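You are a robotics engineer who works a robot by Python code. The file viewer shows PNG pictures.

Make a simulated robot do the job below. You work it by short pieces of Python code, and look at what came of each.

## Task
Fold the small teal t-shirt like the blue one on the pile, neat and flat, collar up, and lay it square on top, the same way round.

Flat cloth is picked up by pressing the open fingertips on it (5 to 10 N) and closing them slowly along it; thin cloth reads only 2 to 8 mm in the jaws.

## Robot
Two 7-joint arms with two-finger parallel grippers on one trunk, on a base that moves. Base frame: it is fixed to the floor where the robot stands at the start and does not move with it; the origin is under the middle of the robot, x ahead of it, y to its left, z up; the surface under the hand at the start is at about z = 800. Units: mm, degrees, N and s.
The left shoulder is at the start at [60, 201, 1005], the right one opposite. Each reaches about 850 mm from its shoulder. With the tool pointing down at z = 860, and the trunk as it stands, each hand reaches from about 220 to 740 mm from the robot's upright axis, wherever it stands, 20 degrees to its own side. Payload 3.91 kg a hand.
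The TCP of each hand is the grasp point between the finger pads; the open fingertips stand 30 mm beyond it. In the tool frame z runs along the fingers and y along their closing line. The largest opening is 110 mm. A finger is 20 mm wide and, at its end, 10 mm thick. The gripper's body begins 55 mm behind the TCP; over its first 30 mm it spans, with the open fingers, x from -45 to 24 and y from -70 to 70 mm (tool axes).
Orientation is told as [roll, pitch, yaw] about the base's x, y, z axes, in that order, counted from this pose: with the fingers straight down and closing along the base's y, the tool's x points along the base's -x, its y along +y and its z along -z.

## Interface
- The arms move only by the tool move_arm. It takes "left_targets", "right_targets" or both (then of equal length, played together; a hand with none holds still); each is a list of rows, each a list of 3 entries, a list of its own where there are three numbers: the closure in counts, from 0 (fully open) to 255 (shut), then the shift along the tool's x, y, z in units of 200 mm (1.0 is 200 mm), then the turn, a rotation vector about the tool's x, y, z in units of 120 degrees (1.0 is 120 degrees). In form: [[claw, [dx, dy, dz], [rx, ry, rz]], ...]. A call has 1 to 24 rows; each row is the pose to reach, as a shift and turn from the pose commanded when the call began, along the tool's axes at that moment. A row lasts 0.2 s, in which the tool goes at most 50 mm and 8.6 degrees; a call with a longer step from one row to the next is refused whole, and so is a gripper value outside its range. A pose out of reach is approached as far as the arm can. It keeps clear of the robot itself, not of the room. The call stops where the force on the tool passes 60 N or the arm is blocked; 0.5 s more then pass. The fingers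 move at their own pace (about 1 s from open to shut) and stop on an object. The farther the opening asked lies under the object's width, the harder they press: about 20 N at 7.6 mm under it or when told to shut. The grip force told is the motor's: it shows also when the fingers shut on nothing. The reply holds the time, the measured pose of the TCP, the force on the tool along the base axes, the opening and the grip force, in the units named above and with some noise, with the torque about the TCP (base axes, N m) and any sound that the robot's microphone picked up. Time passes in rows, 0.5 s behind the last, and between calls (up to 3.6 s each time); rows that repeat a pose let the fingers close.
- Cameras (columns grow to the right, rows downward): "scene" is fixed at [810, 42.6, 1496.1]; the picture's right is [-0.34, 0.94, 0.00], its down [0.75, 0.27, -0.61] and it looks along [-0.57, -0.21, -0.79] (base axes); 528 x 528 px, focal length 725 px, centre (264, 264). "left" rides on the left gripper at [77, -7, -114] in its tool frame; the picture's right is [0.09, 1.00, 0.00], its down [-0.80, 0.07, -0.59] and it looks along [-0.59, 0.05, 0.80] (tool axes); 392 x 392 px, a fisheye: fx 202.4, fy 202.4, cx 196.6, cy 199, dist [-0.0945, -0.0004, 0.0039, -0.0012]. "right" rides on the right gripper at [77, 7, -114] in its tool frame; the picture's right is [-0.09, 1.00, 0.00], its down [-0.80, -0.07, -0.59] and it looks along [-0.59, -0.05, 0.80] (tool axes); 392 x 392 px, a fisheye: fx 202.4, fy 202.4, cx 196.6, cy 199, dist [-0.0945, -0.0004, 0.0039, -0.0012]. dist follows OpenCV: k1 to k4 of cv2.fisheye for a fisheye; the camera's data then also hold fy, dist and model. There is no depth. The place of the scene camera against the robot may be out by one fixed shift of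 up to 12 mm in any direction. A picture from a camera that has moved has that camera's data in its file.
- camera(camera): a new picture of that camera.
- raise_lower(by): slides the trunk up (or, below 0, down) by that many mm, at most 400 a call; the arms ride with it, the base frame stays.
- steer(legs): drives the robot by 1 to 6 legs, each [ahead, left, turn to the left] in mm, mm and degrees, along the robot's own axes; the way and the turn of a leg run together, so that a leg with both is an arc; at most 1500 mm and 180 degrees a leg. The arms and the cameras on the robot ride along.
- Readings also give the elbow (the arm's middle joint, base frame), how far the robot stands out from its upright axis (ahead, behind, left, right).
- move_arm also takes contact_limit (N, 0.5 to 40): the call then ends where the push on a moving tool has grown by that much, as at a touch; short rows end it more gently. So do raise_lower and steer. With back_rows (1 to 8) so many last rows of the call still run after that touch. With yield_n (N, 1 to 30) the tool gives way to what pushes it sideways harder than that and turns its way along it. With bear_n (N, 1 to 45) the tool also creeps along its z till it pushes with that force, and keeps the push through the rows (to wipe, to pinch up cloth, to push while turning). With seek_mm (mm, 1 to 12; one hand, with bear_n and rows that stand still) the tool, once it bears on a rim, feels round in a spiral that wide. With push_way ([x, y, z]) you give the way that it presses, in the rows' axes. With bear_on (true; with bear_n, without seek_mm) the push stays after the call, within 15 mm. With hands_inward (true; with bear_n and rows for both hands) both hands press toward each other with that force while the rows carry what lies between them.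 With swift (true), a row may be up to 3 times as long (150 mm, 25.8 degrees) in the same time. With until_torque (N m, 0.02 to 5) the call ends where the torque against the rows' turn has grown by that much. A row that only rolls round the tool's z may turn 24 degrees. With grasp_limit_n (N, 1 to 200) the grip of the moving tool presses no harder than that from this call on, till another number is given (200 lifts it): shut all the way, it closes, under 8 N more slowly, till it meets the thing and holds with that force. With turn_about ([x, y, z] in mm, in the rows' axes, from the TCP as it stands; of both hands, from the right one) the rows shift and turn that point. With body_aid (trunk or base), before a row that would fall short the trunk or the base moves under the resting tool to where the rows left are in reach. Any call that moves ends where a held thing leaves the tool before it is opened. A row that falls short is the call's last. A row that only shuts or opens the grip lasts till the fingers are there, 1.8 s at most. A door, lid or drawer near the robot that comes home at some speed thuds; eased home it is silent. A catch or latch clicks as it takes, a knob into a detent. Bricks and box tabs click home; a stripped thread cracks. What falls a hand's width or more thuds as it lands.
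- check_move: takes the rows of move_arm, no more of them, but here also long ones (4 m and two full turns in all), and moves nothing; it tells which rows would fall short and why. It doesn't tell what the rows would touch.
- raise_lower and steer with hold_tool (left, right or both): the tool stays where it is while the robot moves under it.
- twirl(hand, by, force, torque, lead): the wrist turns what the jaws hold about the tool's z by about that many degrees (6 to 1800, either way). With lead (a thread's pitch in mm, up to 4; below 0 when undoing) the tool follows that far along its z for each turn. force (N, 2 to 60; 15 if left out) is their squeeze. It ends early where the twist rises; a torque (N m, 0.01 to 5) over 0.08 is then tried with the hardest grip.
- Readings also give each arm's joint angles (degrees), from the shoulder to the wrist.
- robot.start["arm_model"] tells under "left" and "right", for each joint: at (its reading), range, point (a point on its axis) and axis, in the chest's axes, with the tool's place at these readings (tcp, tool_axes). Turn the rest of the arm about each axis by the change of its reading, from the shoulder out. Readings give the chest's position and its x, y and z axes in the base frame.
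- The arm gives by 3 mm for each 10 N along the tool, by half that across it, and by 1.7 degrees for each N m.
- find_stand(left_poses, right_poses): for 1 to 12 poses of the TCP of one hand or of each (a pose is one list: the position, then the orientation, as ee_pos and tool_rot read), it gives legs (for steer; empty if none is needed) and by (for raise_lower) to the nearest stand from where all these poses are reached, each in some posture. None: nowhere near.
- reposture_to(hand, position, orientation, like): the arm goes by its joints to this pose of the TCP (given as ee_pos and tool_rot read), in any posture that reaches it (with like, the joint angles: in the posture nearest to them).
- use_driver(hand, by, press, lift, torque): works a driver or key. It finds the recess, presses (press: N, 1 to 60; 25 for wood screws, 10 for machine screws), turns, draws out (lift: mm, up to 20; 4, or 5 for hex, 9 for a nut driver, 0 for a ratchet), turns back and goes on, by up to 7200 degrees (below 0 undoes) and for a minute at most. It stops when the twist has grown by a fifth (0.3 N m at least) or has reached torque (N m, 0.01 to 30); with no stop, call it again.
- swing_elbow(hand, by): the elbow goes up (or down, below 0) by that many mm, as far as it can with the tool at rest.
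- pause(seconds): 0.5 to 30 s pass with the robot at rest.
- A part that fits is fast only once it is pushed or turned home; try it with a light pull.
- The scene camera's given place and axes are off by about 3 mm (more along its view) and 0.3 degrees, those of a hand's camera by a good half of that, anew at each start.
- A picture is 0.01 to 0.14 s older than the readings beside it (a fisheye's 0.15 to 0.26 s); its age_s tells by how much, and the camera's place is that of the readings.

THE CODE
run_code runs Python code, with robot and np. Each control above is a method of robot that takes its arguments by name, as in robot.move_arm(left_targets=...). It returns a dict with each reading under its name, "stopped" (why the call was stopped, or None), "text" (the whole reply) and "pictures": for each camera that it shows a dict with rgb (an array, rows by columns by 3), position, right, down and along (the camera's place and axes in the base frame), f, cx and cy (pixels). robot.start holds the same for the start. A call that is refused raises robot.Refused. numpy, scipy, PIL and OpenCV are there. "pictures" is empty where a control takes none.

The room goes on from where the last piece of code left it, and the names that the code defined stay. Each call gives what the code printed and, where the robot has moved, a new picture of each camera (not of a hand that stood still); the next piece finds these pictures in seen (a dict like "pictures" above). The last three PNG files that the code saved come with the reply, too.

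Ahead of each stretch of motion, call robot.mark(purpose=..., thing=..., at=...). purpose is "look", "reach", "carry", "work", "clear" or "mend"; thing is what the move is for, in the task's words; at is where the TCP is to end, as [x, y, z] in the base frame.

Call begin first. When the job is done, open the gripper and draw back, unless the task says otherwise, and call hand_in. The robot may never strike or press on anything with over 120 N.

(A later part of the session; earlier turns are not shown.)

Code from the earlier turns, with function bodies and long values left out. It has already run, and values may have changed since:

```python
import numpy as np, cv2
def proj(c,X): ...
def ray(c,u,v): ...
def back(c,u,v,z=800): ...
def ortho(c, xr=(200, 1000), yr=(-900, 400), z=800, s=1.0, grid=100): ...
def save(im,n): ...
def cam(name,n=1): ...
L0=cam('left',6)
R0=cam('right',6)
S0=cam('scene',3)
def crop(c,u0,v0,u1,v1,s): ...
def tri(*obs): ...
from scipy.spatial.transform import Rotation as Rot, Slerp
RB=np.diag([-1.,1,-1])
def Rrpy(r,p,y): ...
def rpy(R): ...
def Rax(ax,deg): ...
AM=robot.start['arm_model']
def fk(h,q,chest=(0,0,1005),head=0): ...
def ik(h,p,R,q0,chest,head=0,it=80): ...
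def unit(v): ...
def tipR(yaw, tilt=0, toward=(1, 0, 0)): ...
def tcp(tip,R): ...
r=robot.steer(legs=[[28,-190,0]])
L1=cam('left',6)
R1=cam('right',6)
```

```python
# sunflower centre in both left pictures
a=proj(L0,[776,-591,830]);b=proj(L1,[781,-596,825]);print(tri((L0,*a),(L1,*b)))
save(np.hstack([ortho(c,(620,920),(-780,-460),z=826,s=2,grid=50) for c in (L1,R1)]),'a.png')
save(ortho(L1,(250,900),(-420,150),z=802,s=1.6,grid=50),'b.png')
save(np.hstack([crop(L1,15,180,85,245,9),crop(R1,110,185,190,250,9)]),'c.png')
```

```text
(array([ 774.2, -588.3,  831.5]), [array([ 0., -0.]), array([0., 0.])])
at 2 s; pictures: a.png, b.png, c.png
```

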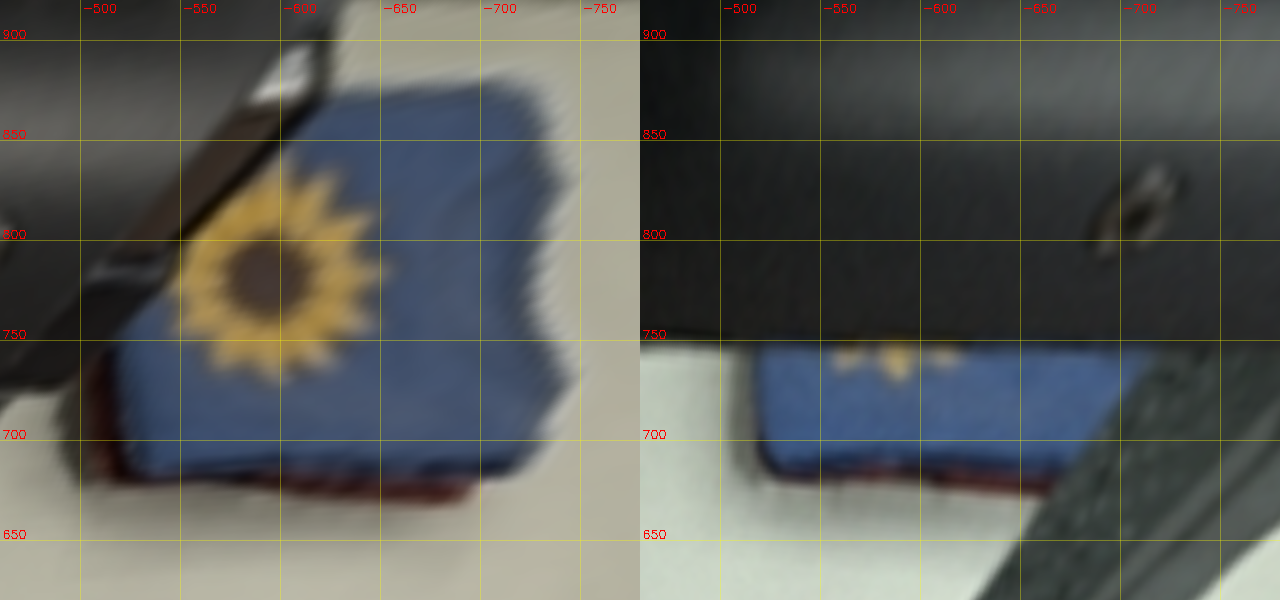

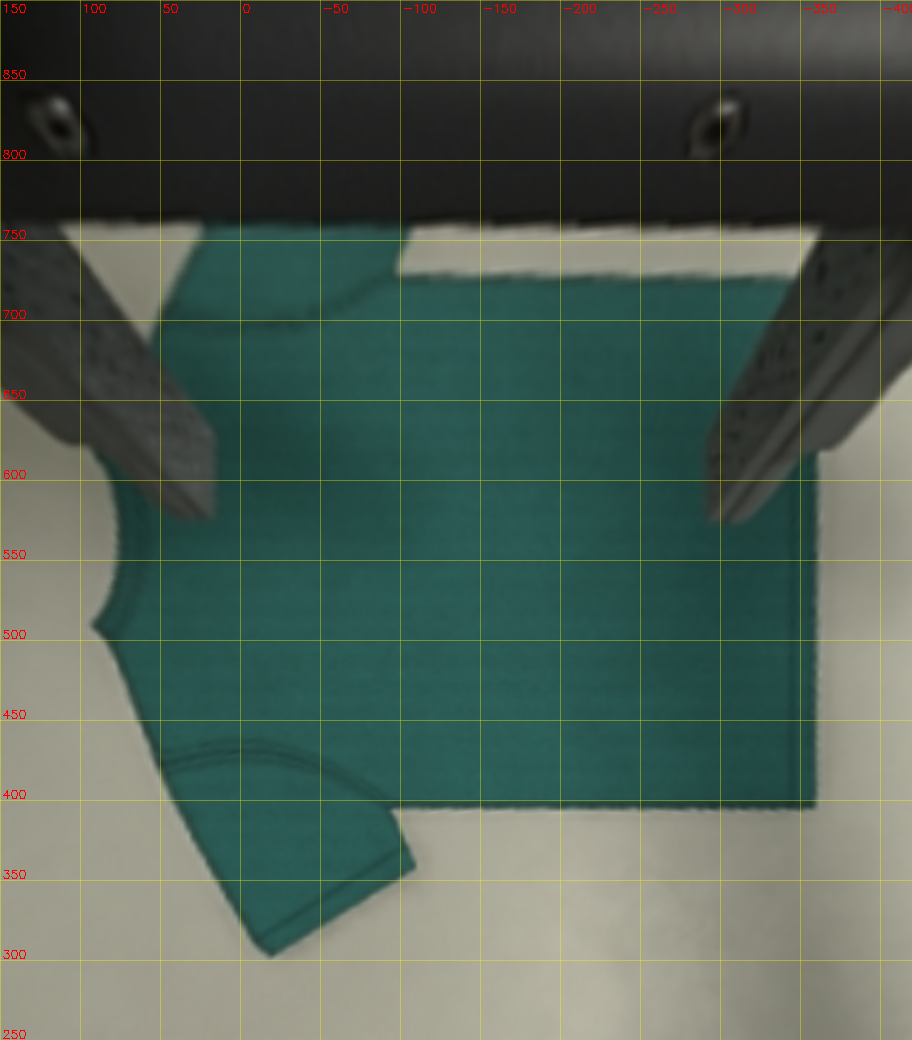

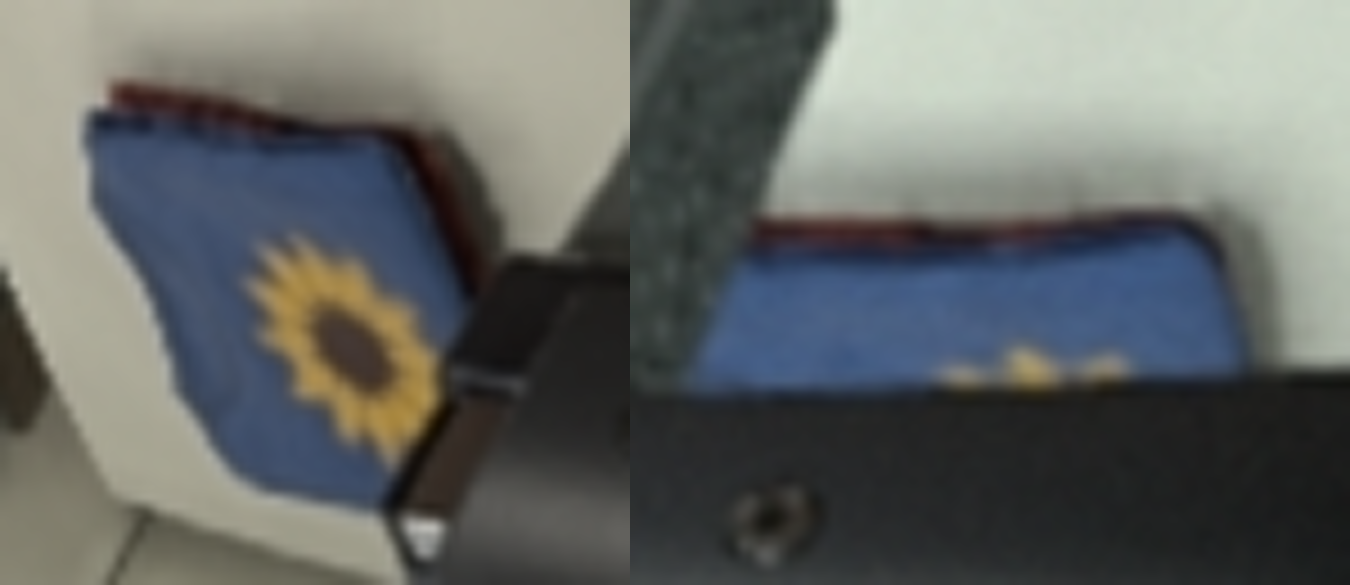

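```python
last=r
CMD={}
def meas(h,r=None):
    r=r or last
    return np.array(r[h+'_ee_pos'],float),Rrpy(*r[h+'_tool_rot'])
def sync(hs=('left','right')):
    for h in hs: CMD[h]=meas(h)
sync();GAP={'left':110.,'right':110.}
def cnt(g): return int(round(np.clip(255*(1-g/110.),0,255)))
def rows(h,path):
    p0,R0_=CMD[h];out=[]
    for p,R,g in path:
        out.append([cnt(g),[float(v) for v in R0_.T@(np.array(p)-p0)/200],[float(v) for v in np.degrees(Rot.from_matrix(R0_.T@R).as_rotvec())/120]])
    return out
def steps(h,path):
    p,R=CMD[h];m=a=0
    for q,S,g in path:
        m=max(m,np.linalg.norm(q-p));a=max(a,np.degrees(Rot.from_matrix(R.T@S).magnitude()));p,R=q,S
    return round(m,1),round(a,1)
def chk(left=None,right=None):
    kw={h+'_targets':rows(h,p) for h,p in (('left',left),('right',right)) if p}
    print({h:steps(h,p) for h,p in (('left',left),('right',right)) if p})
    r=robot.check_move(**kw);print(r['text']);return r
def brief(r):
    print('t',r['time'],'stopped',r['stopped'],'chest',r['chest position'])
    for h in ('left','right'):
        p,R=meas(h,r)
        print(h,'tcp',p,'tip',(p+30*R[:,2]).round(1),'rot',r[h+'_tool_rot'],'F',r[h+'_wrist_force'],'gap',r[h+'_finger_gap'],r[h+'_gripper_force'],'q',r[h+'_joint angles'])
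def go(left=None,right=None,full=False,**kw):
    global last
    for h,p in (('left',left),('right',right)):
        if p: kw[h+'_targets']=rows(h,p)
    last=robot.move_arm(**kw)
    for h,p in (('left',left),('right',right)):
        if p:
            GAP[h]=p[-1][2]
            if last['stopped'] or 'bear_n' in kw: sync([h])
            else: CMD[h]=(np.array(p[-1][0],float),p[-1][1])
    if full: print(last['text'])
    else: brief(last)
    return last
def ease(t,a=.25):
    # trapezoid speed profile
    v=1/(1-a)
    return v*t*t/(2*a) if t<a else (1-v*(1-t)**2/(2*a) if t>1-a else v*(t-a/2))
def sl(Ra,Rb,s): return Ra@Rot.from_rotvec(Rot.from_matrix(Ra.T@Rb).as_rotvec()*s).as_matrix()
def bez(ps,s):
    ps=[np.array(p,float) for p in ps]
    while len(ps)>1: ps=[a+(b-a)*s for a,b in zip(ps[:-1],ps[1:])]
    return ps[0]
def curve(h,ctrl,R,g,n,a=.2,rot_end=1.,g_span=(0,.7)):
    p0,Ra=CMD[h];g0=GAP[h];out=[]
    for i in range(1,n+1):
        t=i/n;s=ease(t,a)
        gg=g0+(g-g0)*np.clip((t-g_span[0])/(g_span[1]-g_span[0]),0,1)
        out.append((bez([p0]+list(ctrl),s),sl(Ra,R,ease(min(1,t/rot_end),a)),gg))
    return out
nL=unit([.849,.528,0]);EL=np.array([325.,-56,800]);W=32
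gL=EL+nL*(5+W/2);RL=tipR(-58)
gR=np.array([396+5+W/2,-343,800]);RR=tipR(90)
up=np.array([0,0,1.])
pl=curve('left',[tcp(gL,RL)+up*130,tcp(gL,RL)+up*22],RL,W,15)
pr=curve('right',[tcp(gR,RR)+up*130,tcp(gR,RR)+up*22],RR,W,15)
c=chk(pl,pr)
```

```text
{'left': (np.float64(30.4), np.float64(4.8)), 'right': (np.float64(28.9), np.float64(7.5))}
every row is in reach
at 2 s; pictures: scene
```

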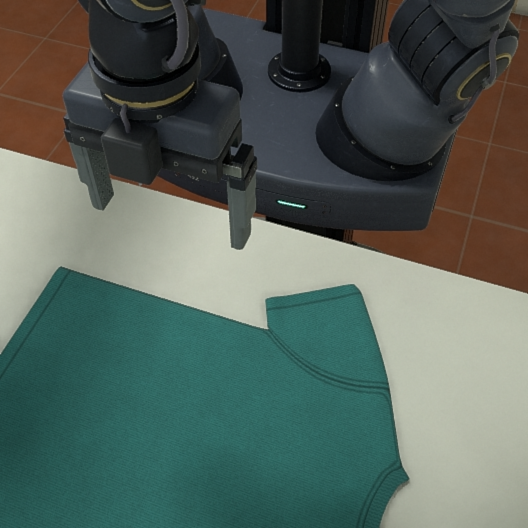

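```python
robot.mark(purpose="reach",thing="near sleeve and hem corner of the teal t-shirt",at=[float(v) for v in tcp(gL,RL)])
go(pl,pr)
L2=cam('left',3);R2=cam('right',3)
save(np.hstack([crop(L2,46,20,346,260,2),crop(R2,46,20,346,260,2)]),'a.png')
def mk(im,pts,xr,yr,s):
    for p in pts: cv2.drawMarker(im,(int((yr[1]-p[1])*s),int((xr[1]-p[0])*s)),(255,0,255),cv2.MARKER_CROSS,10,1)
    return im
save(np.hstack([mk(ortho(L2,(260,440),(-140,40),z=802,s=3.3,grid=50),[gL-nL*W/2,gL+nL*W/2],(260,440),(-140,40),3.3),
 mk(ortho(R2,(330,510),(-430,-250),z=802,s=3.3,grid=50),[gR-[W/2,0,0],gR+[W/2,0,0]],(330,510),(-430,-250),3.3)]),'b.png')
```

```text
t 6.1 stopped None chest [28.8, -190.1, 1005.1]
left tcp [341.9 -43.6 852.3] tip [341.8 -43.6 822.3] rot [-0.2, 0.1, -58.1] F [0.2, 0.0, 0.0] gap 32.2 0.1 q [-18.2, 22.4, -3.4, 132.1, -32.2, 35.4, -14.9]
right tcp [ 417.3 -341.8  852.2] tip [ 417.3 -341.7  822.2] rot [0.0, -0.1, 90.1] F [0.1, -0.1, 0.1] gap 31.9 0.1 q [-5.7, 29.6, 6.6, 117.7, -34.9, 42.6, -50.6]
at 6 s; pictures: scene, right, left, a.png, b.png
```

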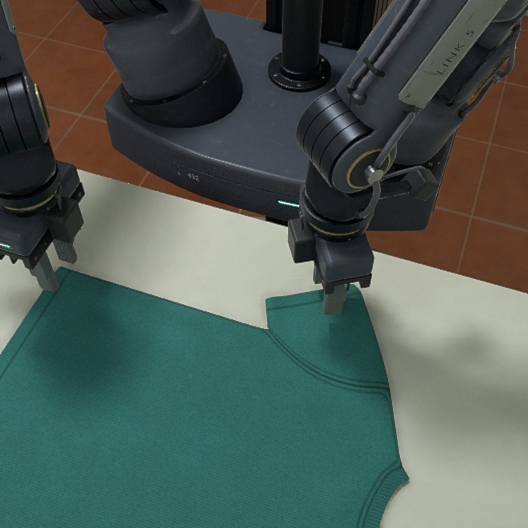

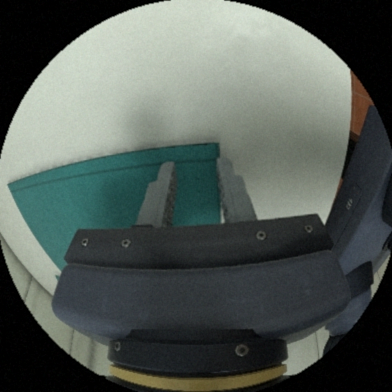

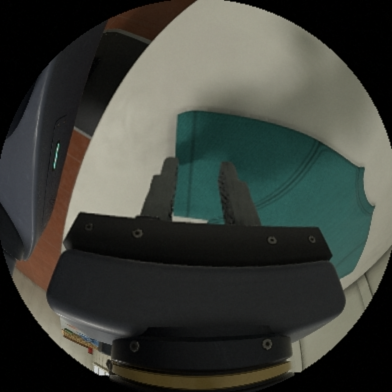

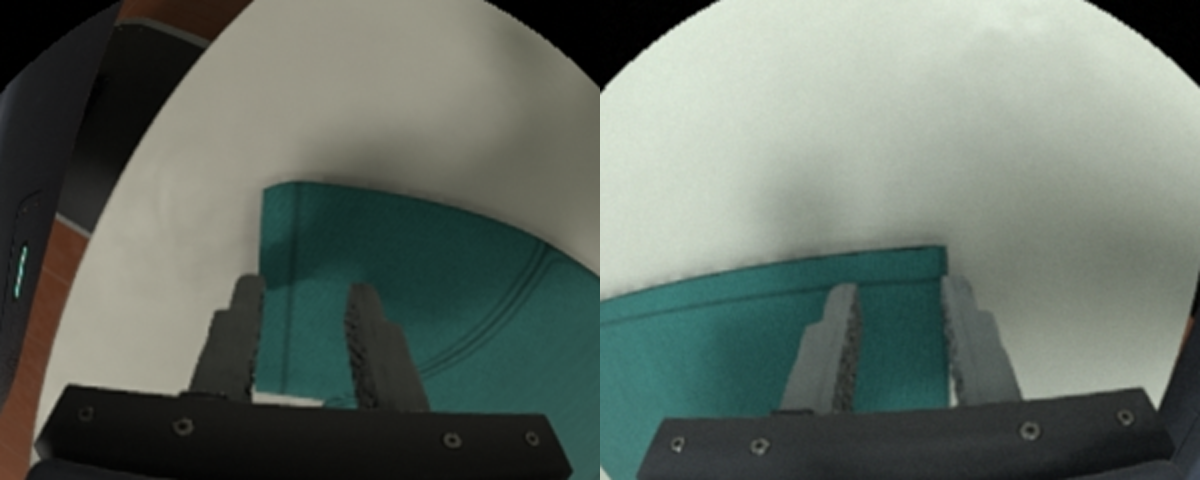

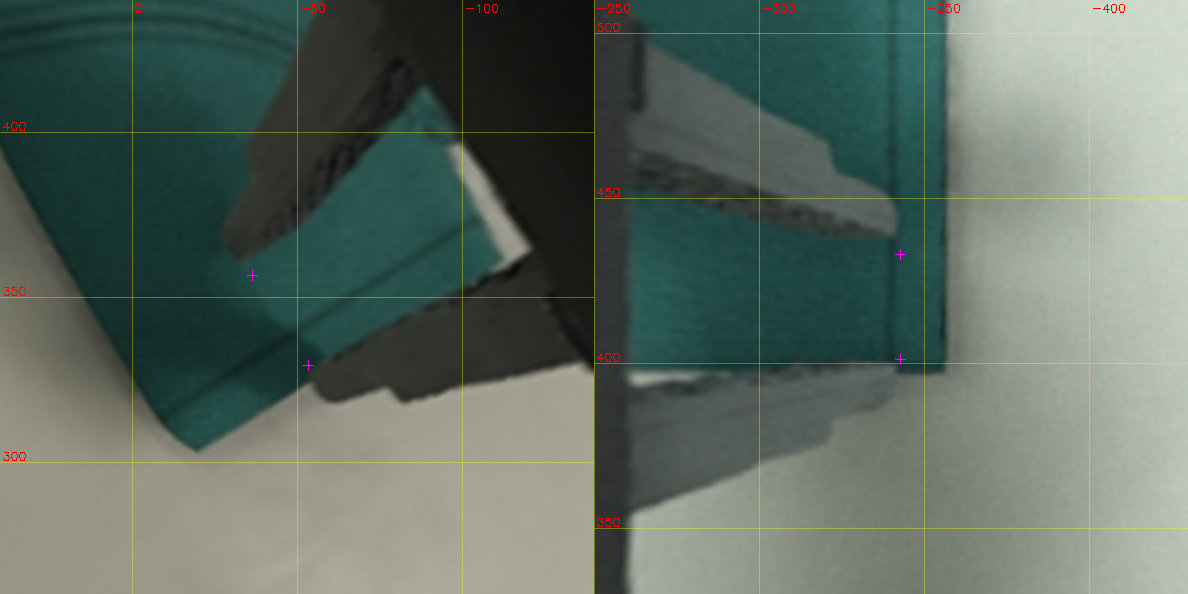

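```python
gL=gL+nL*2; gR=gR+[1,1,0]
def hold(h,n,g=None): return [(CMD[h][0].copy(),CMD[h][1],GAP[h] if g is None else g)]*n
def down(h,tip,R,zs): return [(tcp([tip[0],tip[1],z],R),R,GAP[h]) for z in zs]
zs=[817,811,808,808,808,808,808]
go(down('left',gL,RL,zs),down('right',gR,RR,zs),bear_n=7,full=True)
```

```text
time: 7.8
left_ee_pos: [343.3, -43.4, 832.4]
left_tool_rot: [-0.2, 0.0, -58.1]
left_wrist_force: [-0.2, -0.4, 7.0]
left_mean force: [0.07, 0.34, 6.9]
left_ft_torque: [0.0, 0.04, 0.01]
left_finger_gap: 31.9
left_gripper_force: 0.0
left_joint angles: [-18.1, 26.4, -5.2, 132.5, -34.9, 30.8, -13.0]
left_elbow: [231.0, 71.0, 1306.0]
right_ee_pos: [418.0, -341.1, 832.5]
right_tool_rot: [-0.2, -0.1, 90.1]
right_wrist_force: [-1.1, 0.1, 5.3]
right_mean force: [-1.45, -0.25, 8.05]
right_ft_torque: [-0.02, -0.04, 0.0]
right_finger_gap: 31.6
right_gripper_force: 0.1
right_joint angles: [-6.0, 32.6, 5.1, 118.1, -37.2, 39.1, -48.7]
right_elbow: [268.0, -472.0, 1279.1]
left joints allow a turn about the tool's z of: [180.0, -280.0]
right joints allow a turn about the tool's z of: [310.0, -140.0]
trunk travel left (down, up): [-449.0, 141.0]
robot x, y, heading: [24.3, -191.5, -0.2]
stands out: [450.0, 290.0, 330.0, 350.0]
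chest position: [28.2, -190.1, 1005.1]
chest axes: [[1.0, -0.0017, -0.001], [0.0017, 1.0, 0.0001], [0.001, -0.0001, 1.0]]
at 8 s; pictures: scene, right, left
```

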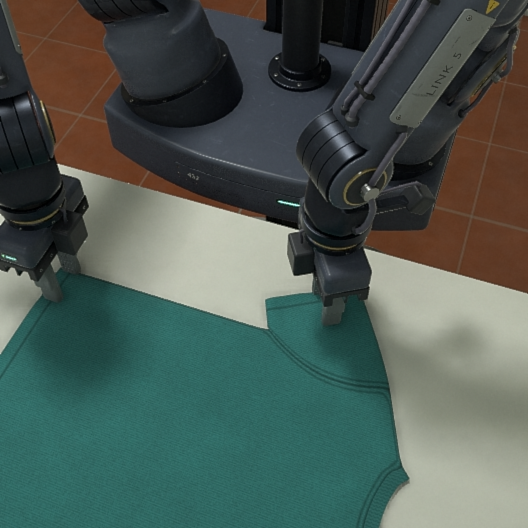

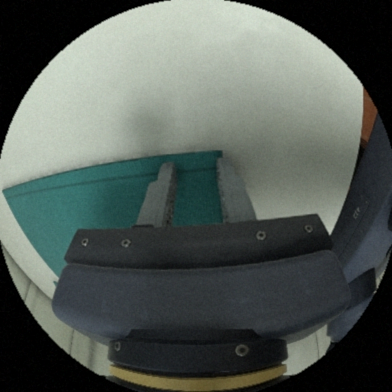

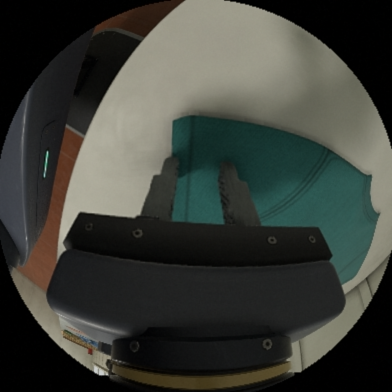

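```python
def pinch(h,n_in,W,shift=None,step=4):
    p,R=CMD[h];gs=list(np.arange(W-step,3.9,-step))+[0,0,0]
    shift=(W-4)/2 if shift is None else shift
    return [(p+np.array(n_in)*shift*min(1,(W-g)/(W-4)),R,float(g)) for g in gs]
robot.mark(purpose="reach",thing="near sleeve and hem corner of the teal t-shirt",at=[float(v) for v in CMD['left'][0]+nL*14])
go(pinch('left',nL,W),pinch('right',[1,0,0],W),bear_n=7)
def handviews(n=2,name='a.png'):
    global Lc,Rc,Sc
    Lc=cam('left',n);Rc=cam('right',n);Sc=cam('scene',1)
    save(np.hstack([crop(Lc,96,80,296,240,3),crop(Rc,96,80,296,240,3)]),name)
handviews()
save(crop(Sc,0,200,450,420,2.6),'b.png')
```

```text
t 10.4 stopped None chest [28.2, -190.1, 1005.1]
left tcp [354.7 -35.9 832.3] tip [354.7 -36.  802.3] rot [-0.2, -0.2, -57.9] F [-2.2, 0.0, 9.0] gap 4.3 20.6 q [-15.9, 26.6, -5.0, 130.7, -34.4, 31.5, -15.6]
right tcp [ 432.4 -341.1  832.6] tip [ 432.3 -341.2  802.6] rot [0.1, 0.2, 90.2] F [-1.3, 0.5, 5.7] gap 4.3 19.5 q [-5.5, 34.1, 5.4, 115.0, -36.6, 40.9, -50.1]
at 11 s; pictures: scene, right, left, a.png, b.png
```

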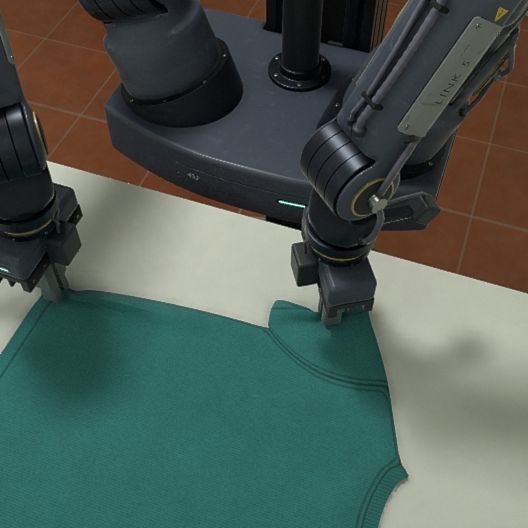

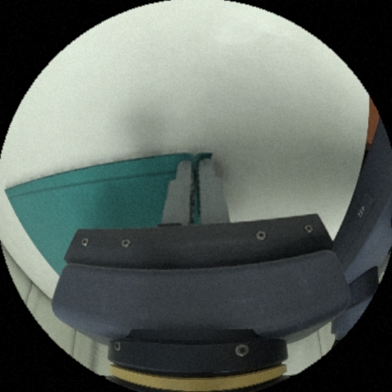

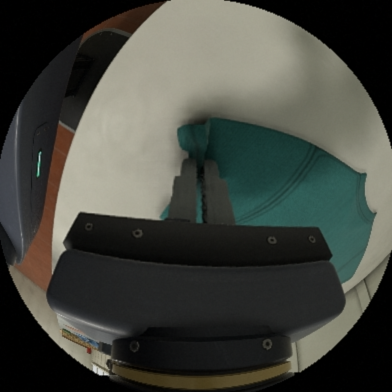

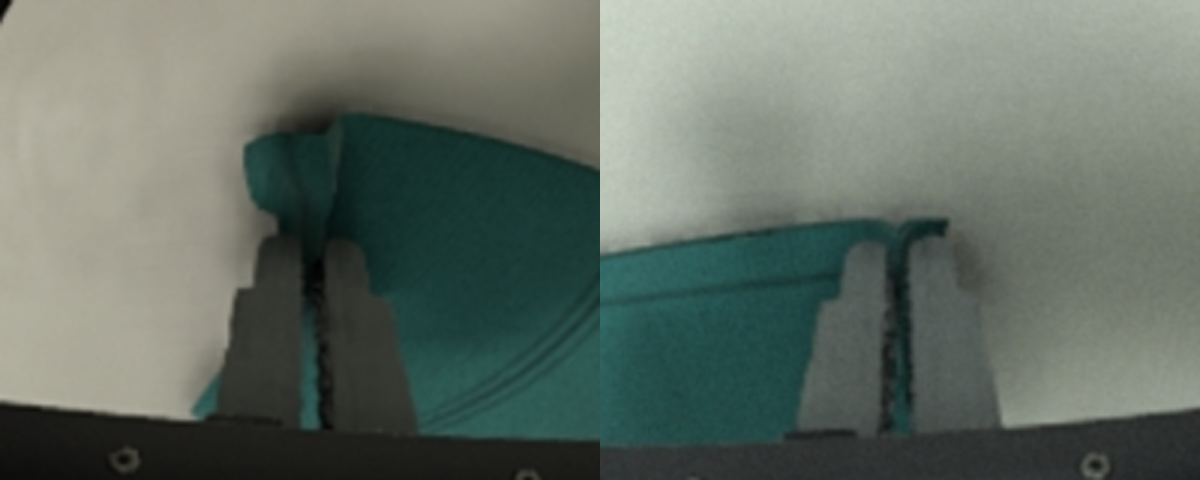

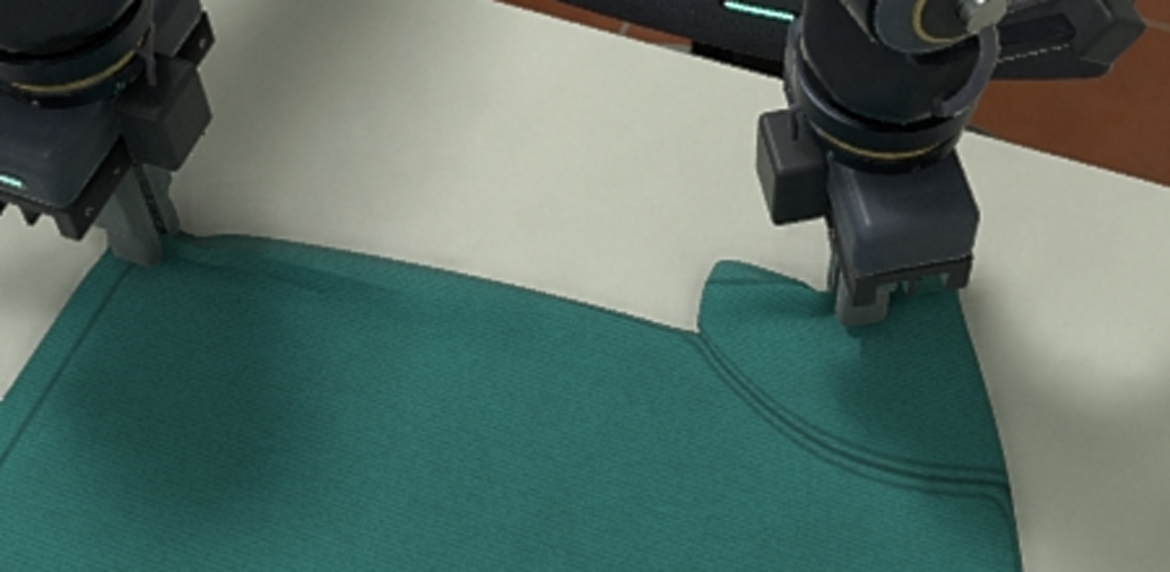

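```python
def pressfix():
    for h in ('left','right'):
        p,R=meas(h);F=np.array(last[h+'_wrist_force']);CMD[h]=(p+R[:,2]*0.3*max(0,-F@R[:,2]),R)
def tipof(h): p,R=CMD[h];return p+30*R[:,2]
def arc(h,end,Rend,H,n,a=.2,r0=0.08):
    t0=tipof(h);Ra=CMD[h][1];end=np.array(end,float);out=[]
    for i in range(1,n+1):
        s=ease(i/n,a);ph=np.pi*s;u=(1-np.cos(ph))/2
        u=.85*u+.15*s
        t=t0+(end-t0)*u+up*H*np.sin(ph)
        R=sl(Ra,Rend,np.clip((s-r0)/(1-r0),0,1))
        out.append((tcp(t,R),R,GAP[h]))
    return out
pressfix()
mL=unit([.849,-.528,0])
RLe=tipR(-122,30,mL);RRe=tipR(90,33)
pl=arc('left',[571,-35,812],RLe,96,18);pr=arc('right',[494,-342,812],RRe,37,18)
c=chk(pl,pr)
if 'every row is in reach' in c['text']:
    robot.mark(purpose="work",thing="fold the near side of the teal t-shirt",at=[float(v) for v in pl[-1][0]])
    go(pl,pr);handviews();save(crop(Sc,0,0,528,528,2),'b.png')
```

```text
{'left': (np.float64(23.7), np.float64(5.3)), 'right': (np.float64(8.9), np.float64(2.5))}
every row is in reach
t 19.3 stopped None chest [30.1, -190.2, 1005.1]
left tcp [584.4 -43.4 838.5] tip [571.7 -35.4 812.5] rot [-30.1, 0.0, -122.1] F [0.2, -0.2, 0.9] gap 4.0 19.4 q [-7.3, 69.1, 7.6, 49.1, -33.9, 98.1, -98.7]
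right tcp [ 509.  -342.3  838. ] tip [ 492.7 -342.1  812.8] rot [32.8, -0.3, 89.8] F [-0.3, 0.4, 0.8] gap 4.0 19.7 q [0.0, 58.1, 9.4, 70.0, -20.1, 89.1, -69.4]
at 19 s; pictures: scene, right, left, a.png, b.png
```

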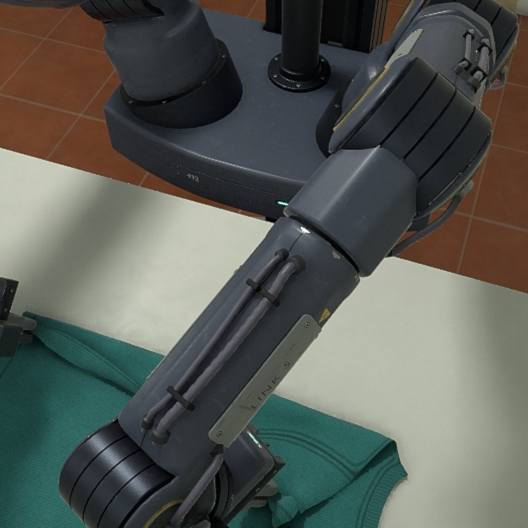

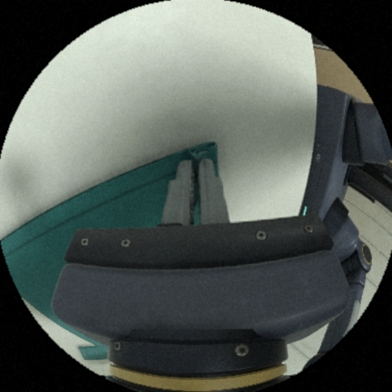

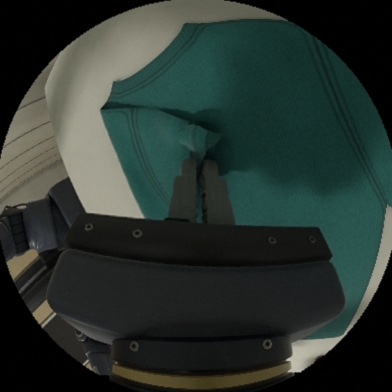

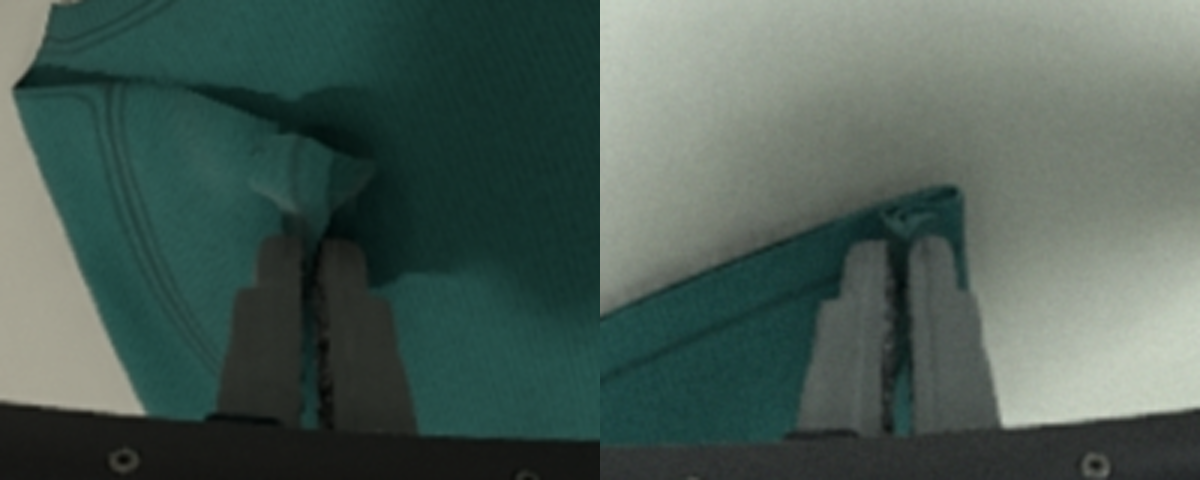

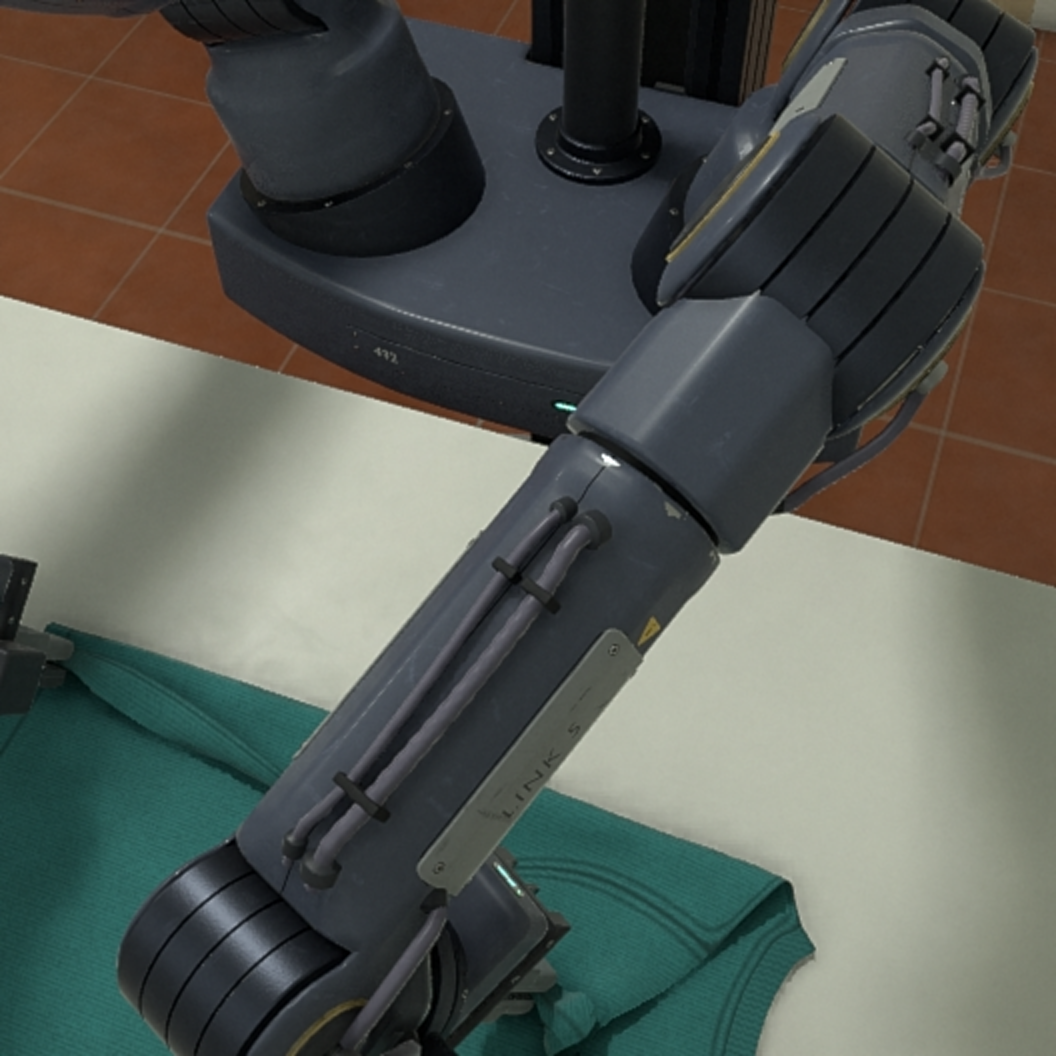

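```python
save(ortho(Sc,(350,720),(-420,150),z=804,s=2,grid=50),'a.png')
save(np.hstack([ortho(Lc,(400,700),(-100,120),z=804,s=2.6,grid=50),ortho(Rc,(400,700),(-420,-200),z=804,s=2.6,grid=50)]),'b.png')
```

```text
at 19 s; pictures: a.png, b.png
```

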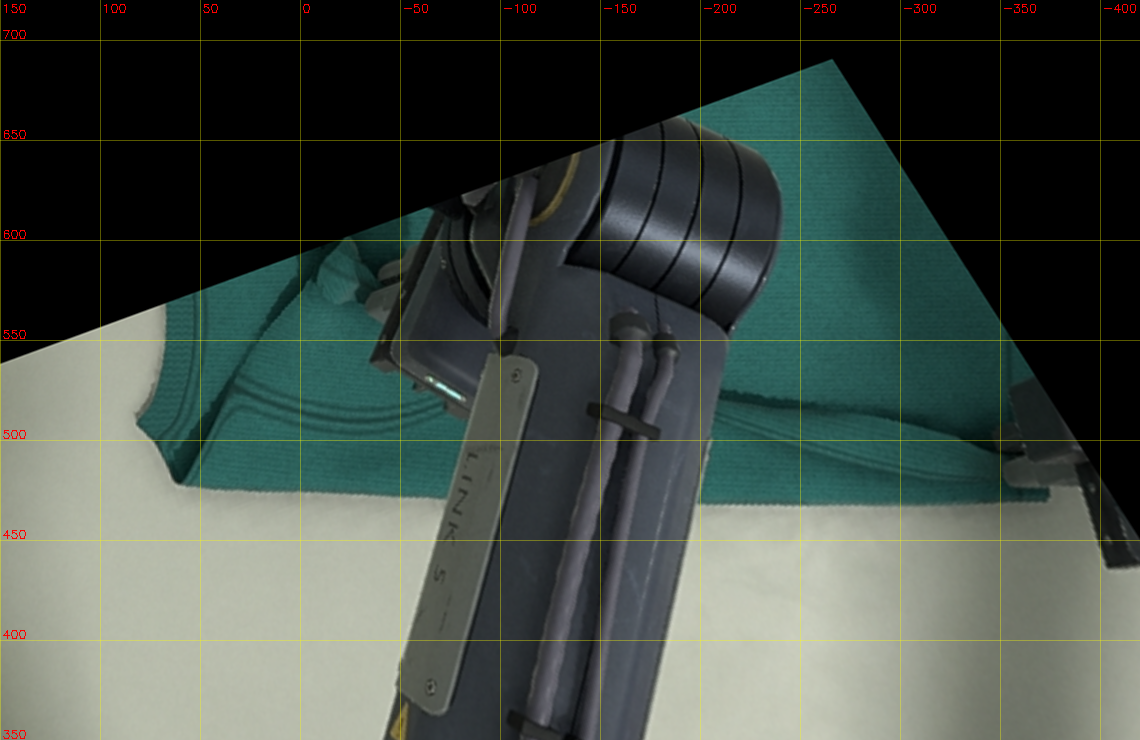

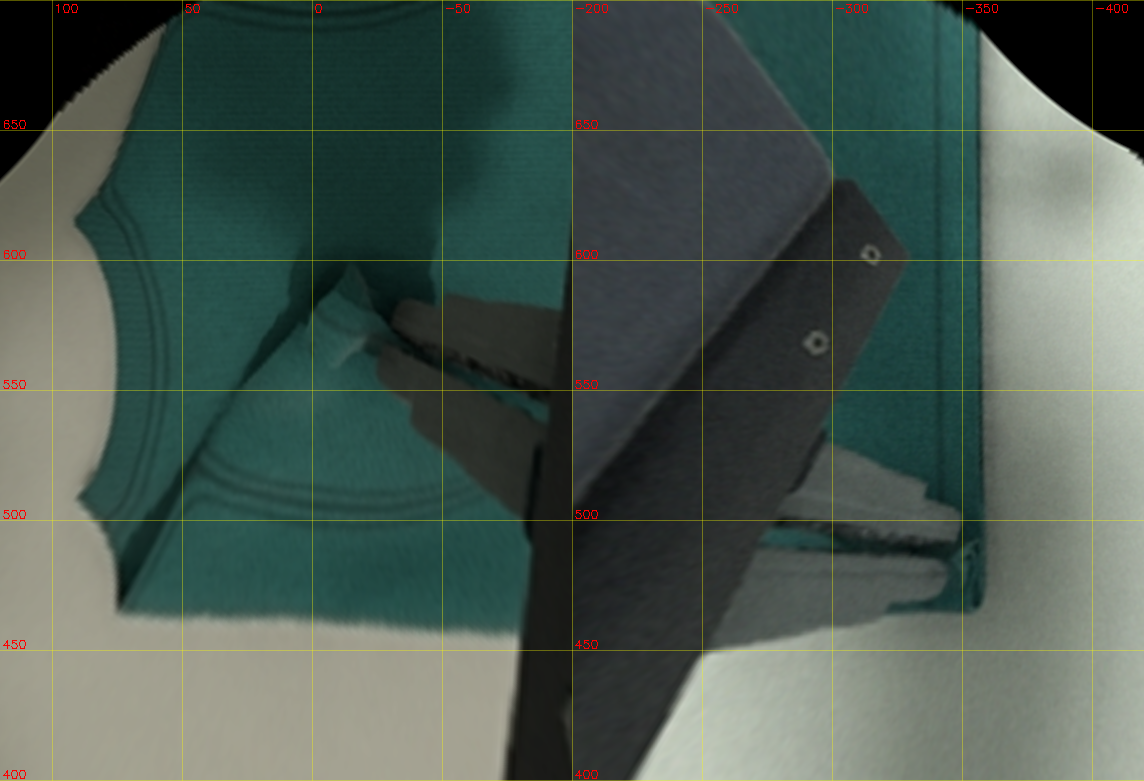

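```python
def release(h,g,n=4,fwd=(0,0,0)):
    p,R=CMD[h];y=R[:,1]*np.sign(R[2,1]);out=[]
    for i in range(1,n+1):
        s=i/n;gg=4+(g-4)*s
        out.append((p+y*(gg-4)/2+np.array(fwd)*s,R,gg))
    return out
pl=release('left',32,fwd=mL*6);pr=release('right',32,fwd=(6,0,0))
robot.mark(purpose="clear",thing="near side of the teal t-shirt",at=[float(v) for v in pl[-1][0]])
go(pl,pr);handviews();save(crop(Sc,0,270,440,528,2.7),'b.png')
```

```text
t 20.5 stopped None chest [30.1, -190.2, 1005.1]
left tcp [579.5 -39.9 845.1] tip [566.7 -31.9 819.2] rot [-30.2, 0.0, -122.0] F [0.1, 0.1, 0.0] gap 31.9 0.0 q [-7.1, 67.5, 7.7, 51.1, -33.7, 97.9, -98.4]
right tcp [ 503.2 -342.4  845.2] tip [ 486.9 -342.2  820. ] rot [32.9, -0.3, 89.9] F [-0.5, 0.2, -0.2] gap 31.9 0.1 q [-0.1, 56.6, 9.6, 71.7, -19.8, 89.1, -69.0]
at 21 s; pictures: scene, right, left, a.png, b.png
```

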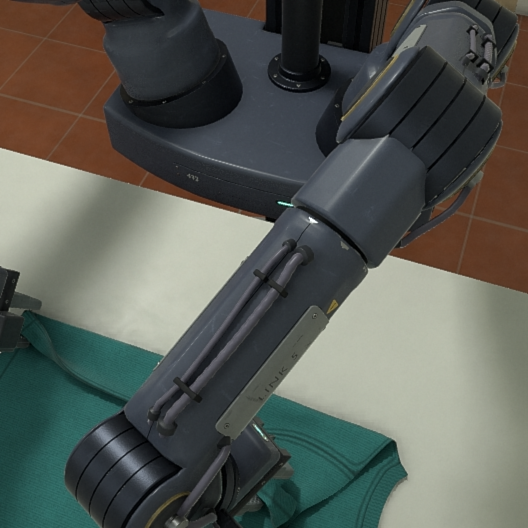

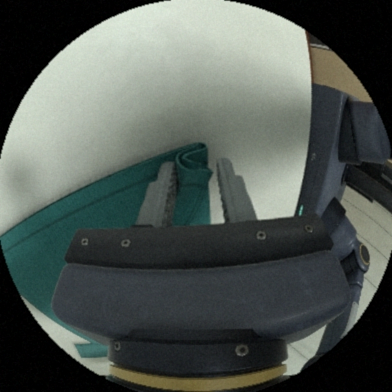

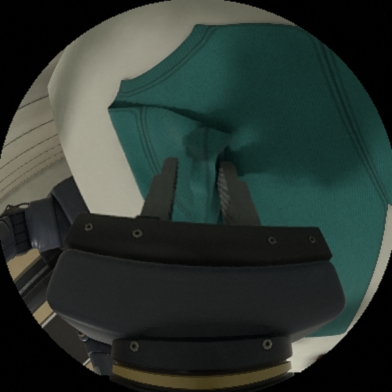

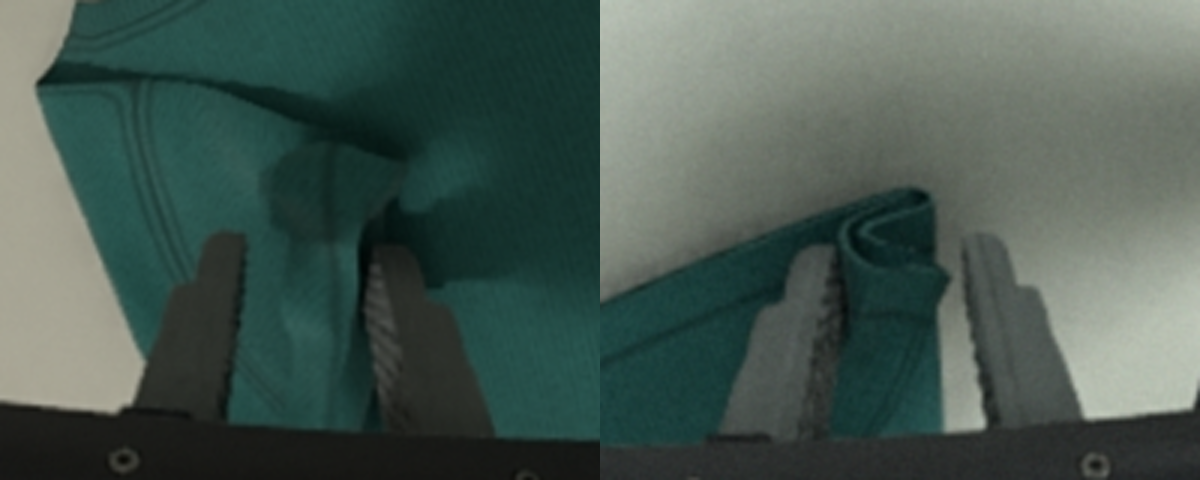

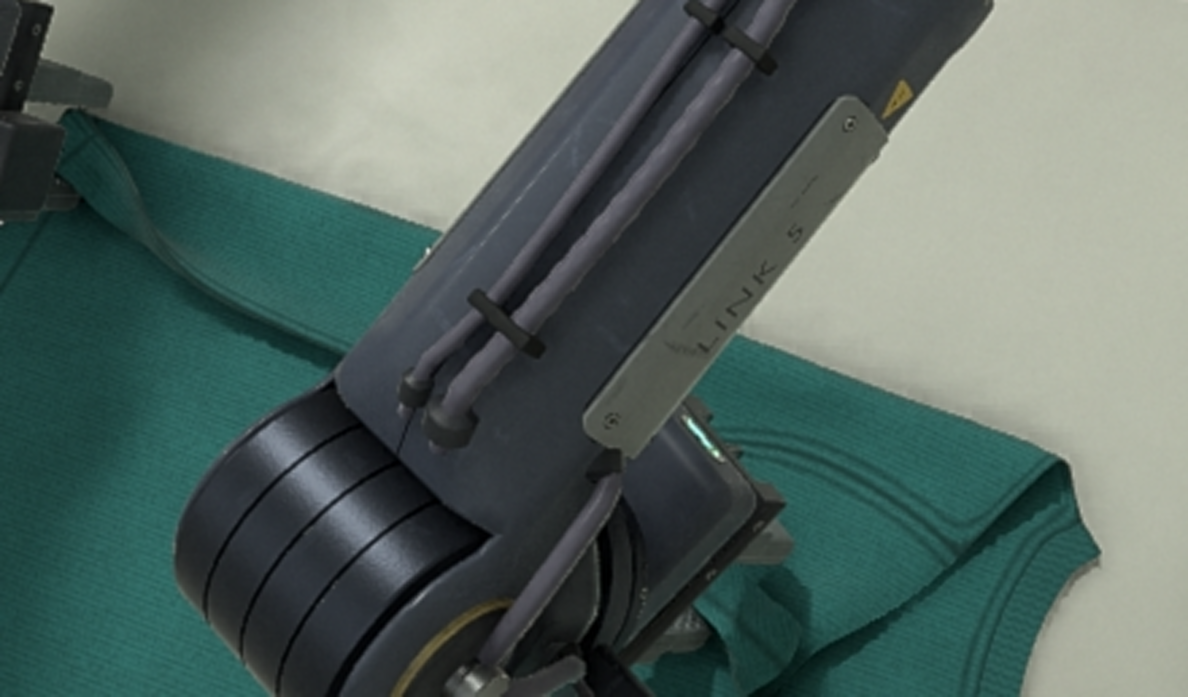

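```python
def spline_path(h,tips,Rend,g,n,rot=(0,.5),a=.2,g_span=(0,1)):
    from scipy.interpolate import PchipInterpolator as PI
    pts=np.array([tipof(h)]+[np.array(t,float) for t in tips]);d=np.r_[0,np.cumsum(np.linalg.norm(np.diff(pts,axis=0),axis=1))]
    f=PI(d/d[-1],pts);Ra=CMD[h][1];g0=GAP[h];out=[]
    for i in range(1,n+1):
        t=i/n;s=ease(t,a);R=sl(Ra,Rend,np.clip((t-rot[0])/(rot[1]-rot[0]),0,1))
        out.append((tcp(f(s),R),R,g0+(g-g0)*np.clip((t-g_span[0])/(g_span[1]-g_span[0]),0,1)))
    return out
tl=tipof('left');tr=tipof('right')
def at(t,d,k,z): q=t+np.array(d)*k;return [q[0],q[1],z]
X=np.array([1.,0,0])
pl=spline_path('left',[at(tl,mL,20,816),at(tl,mL,40,812),at(tl,mL,62,812),at(tl,mL,80,845)],tipR(-122),32,11,rot=(0,.45))
pr=spline_path('right',[at(tr,X,20,816),at(tr,X,42,812),at(tr,X,68,812),at(tr,X,86,845)],tipR(90),32,11,rot=(0,.45))
for h,p in (('left',pl),('right',pr)):
    print([ (np.round(q+30*R[:,2],0).tolist(), round((q+30*R[:,2])[2]-abs(R[2,1])*26,1)) for q,R,g in p])
c=chk(pl,pr)
if 'every row is in reach' in c['text']:
    robot.mark(purpose="clear",thing="near side of the teal t-shirt",at=[float(v) for v in pl[-1][0]])
    go(pl,pr);handviews();save(crop(Sc,0,270,440,528,2.7),'b.png')
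```

```text
[([568.0, -33.0, 819.0], np.float64(808.1)), ([575.0, -37.0, 818.0], np.float64(809.6)), ([584.0, -43.0, 816.0], np.float64(810.4)), ([593.0, -49.0, 813.0], np.float64(810.3)), ([603.0, -55.0, 812.0], np.float64(812.0)), ([614.0, -61.0, 812.0], np.float64(812.0)), ([621.0, -66.0, 813.0], np.float64(812.6)), ([627.0, -70.0, 819.0], np.float64(819.2)), ([631.0, -73.0, 831.0], np.float64(831.1)), ([633.0, -74.0, 841.0], np.float64(841.3)), ([634.0, -74.0, 845.0], np.float64(845.0))]
[([491.0, -342.0, 819.0], np.float64(807.6)), ([499.0, -342.0, 818.0], np.float64(808.9)), ([511.0, -342.0, 815.0], np.float64(809.6)), ([523.0, -342.0, 813.0], np.float64(809.9)), ([535.0, -342.0, 812.0], np.float64(812.0)), ([548.0, -342.0, 812.0], np.float64(812.0)), ([558.0, -342.0, 812.0], np.float64(812.2)), ([565.0, -342.0, 818.0], np.float64(818.3)), ([571.0, -342.0, 831.0], np.float64(830.5)), ([574.0, -342.0, 841.0], np.float64(841.2)), ([574.0, -342.0, 845.0], np.float64(845.0))]
{'left': (np.float64(13.0), np.float64(6.1)), 'right': (np.float64(13.5), np.float64(6.7))}
every row is in reach
t 23.3 stopped None chest [29.9, -190.1, 1005.1]
left tcp [634.6 -74.7 875.4] tip [634.6 -74.5 845.4] rot [-0.3, 0.3, -122.0] F [0.1, -0.2, 0.1] gap 31.9 0.1 q [-4.6, 56.5, 13.3, 62.2, -33.3, 70.2, -95.7]
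right tcp [ 572.6 -342.5  875.5] tip [ 572.7 -342.3  845.5] rot [-0.1, -0.3, 90.0] F [-0.1, -0.1, -0.2] gap 31.9 0.1 q [-3.1, 44.8, 8.6, 82.0, -29.8, 60.4, -64.1]
at 23 s; pictures: scene, right, left, a.png, b.png
```

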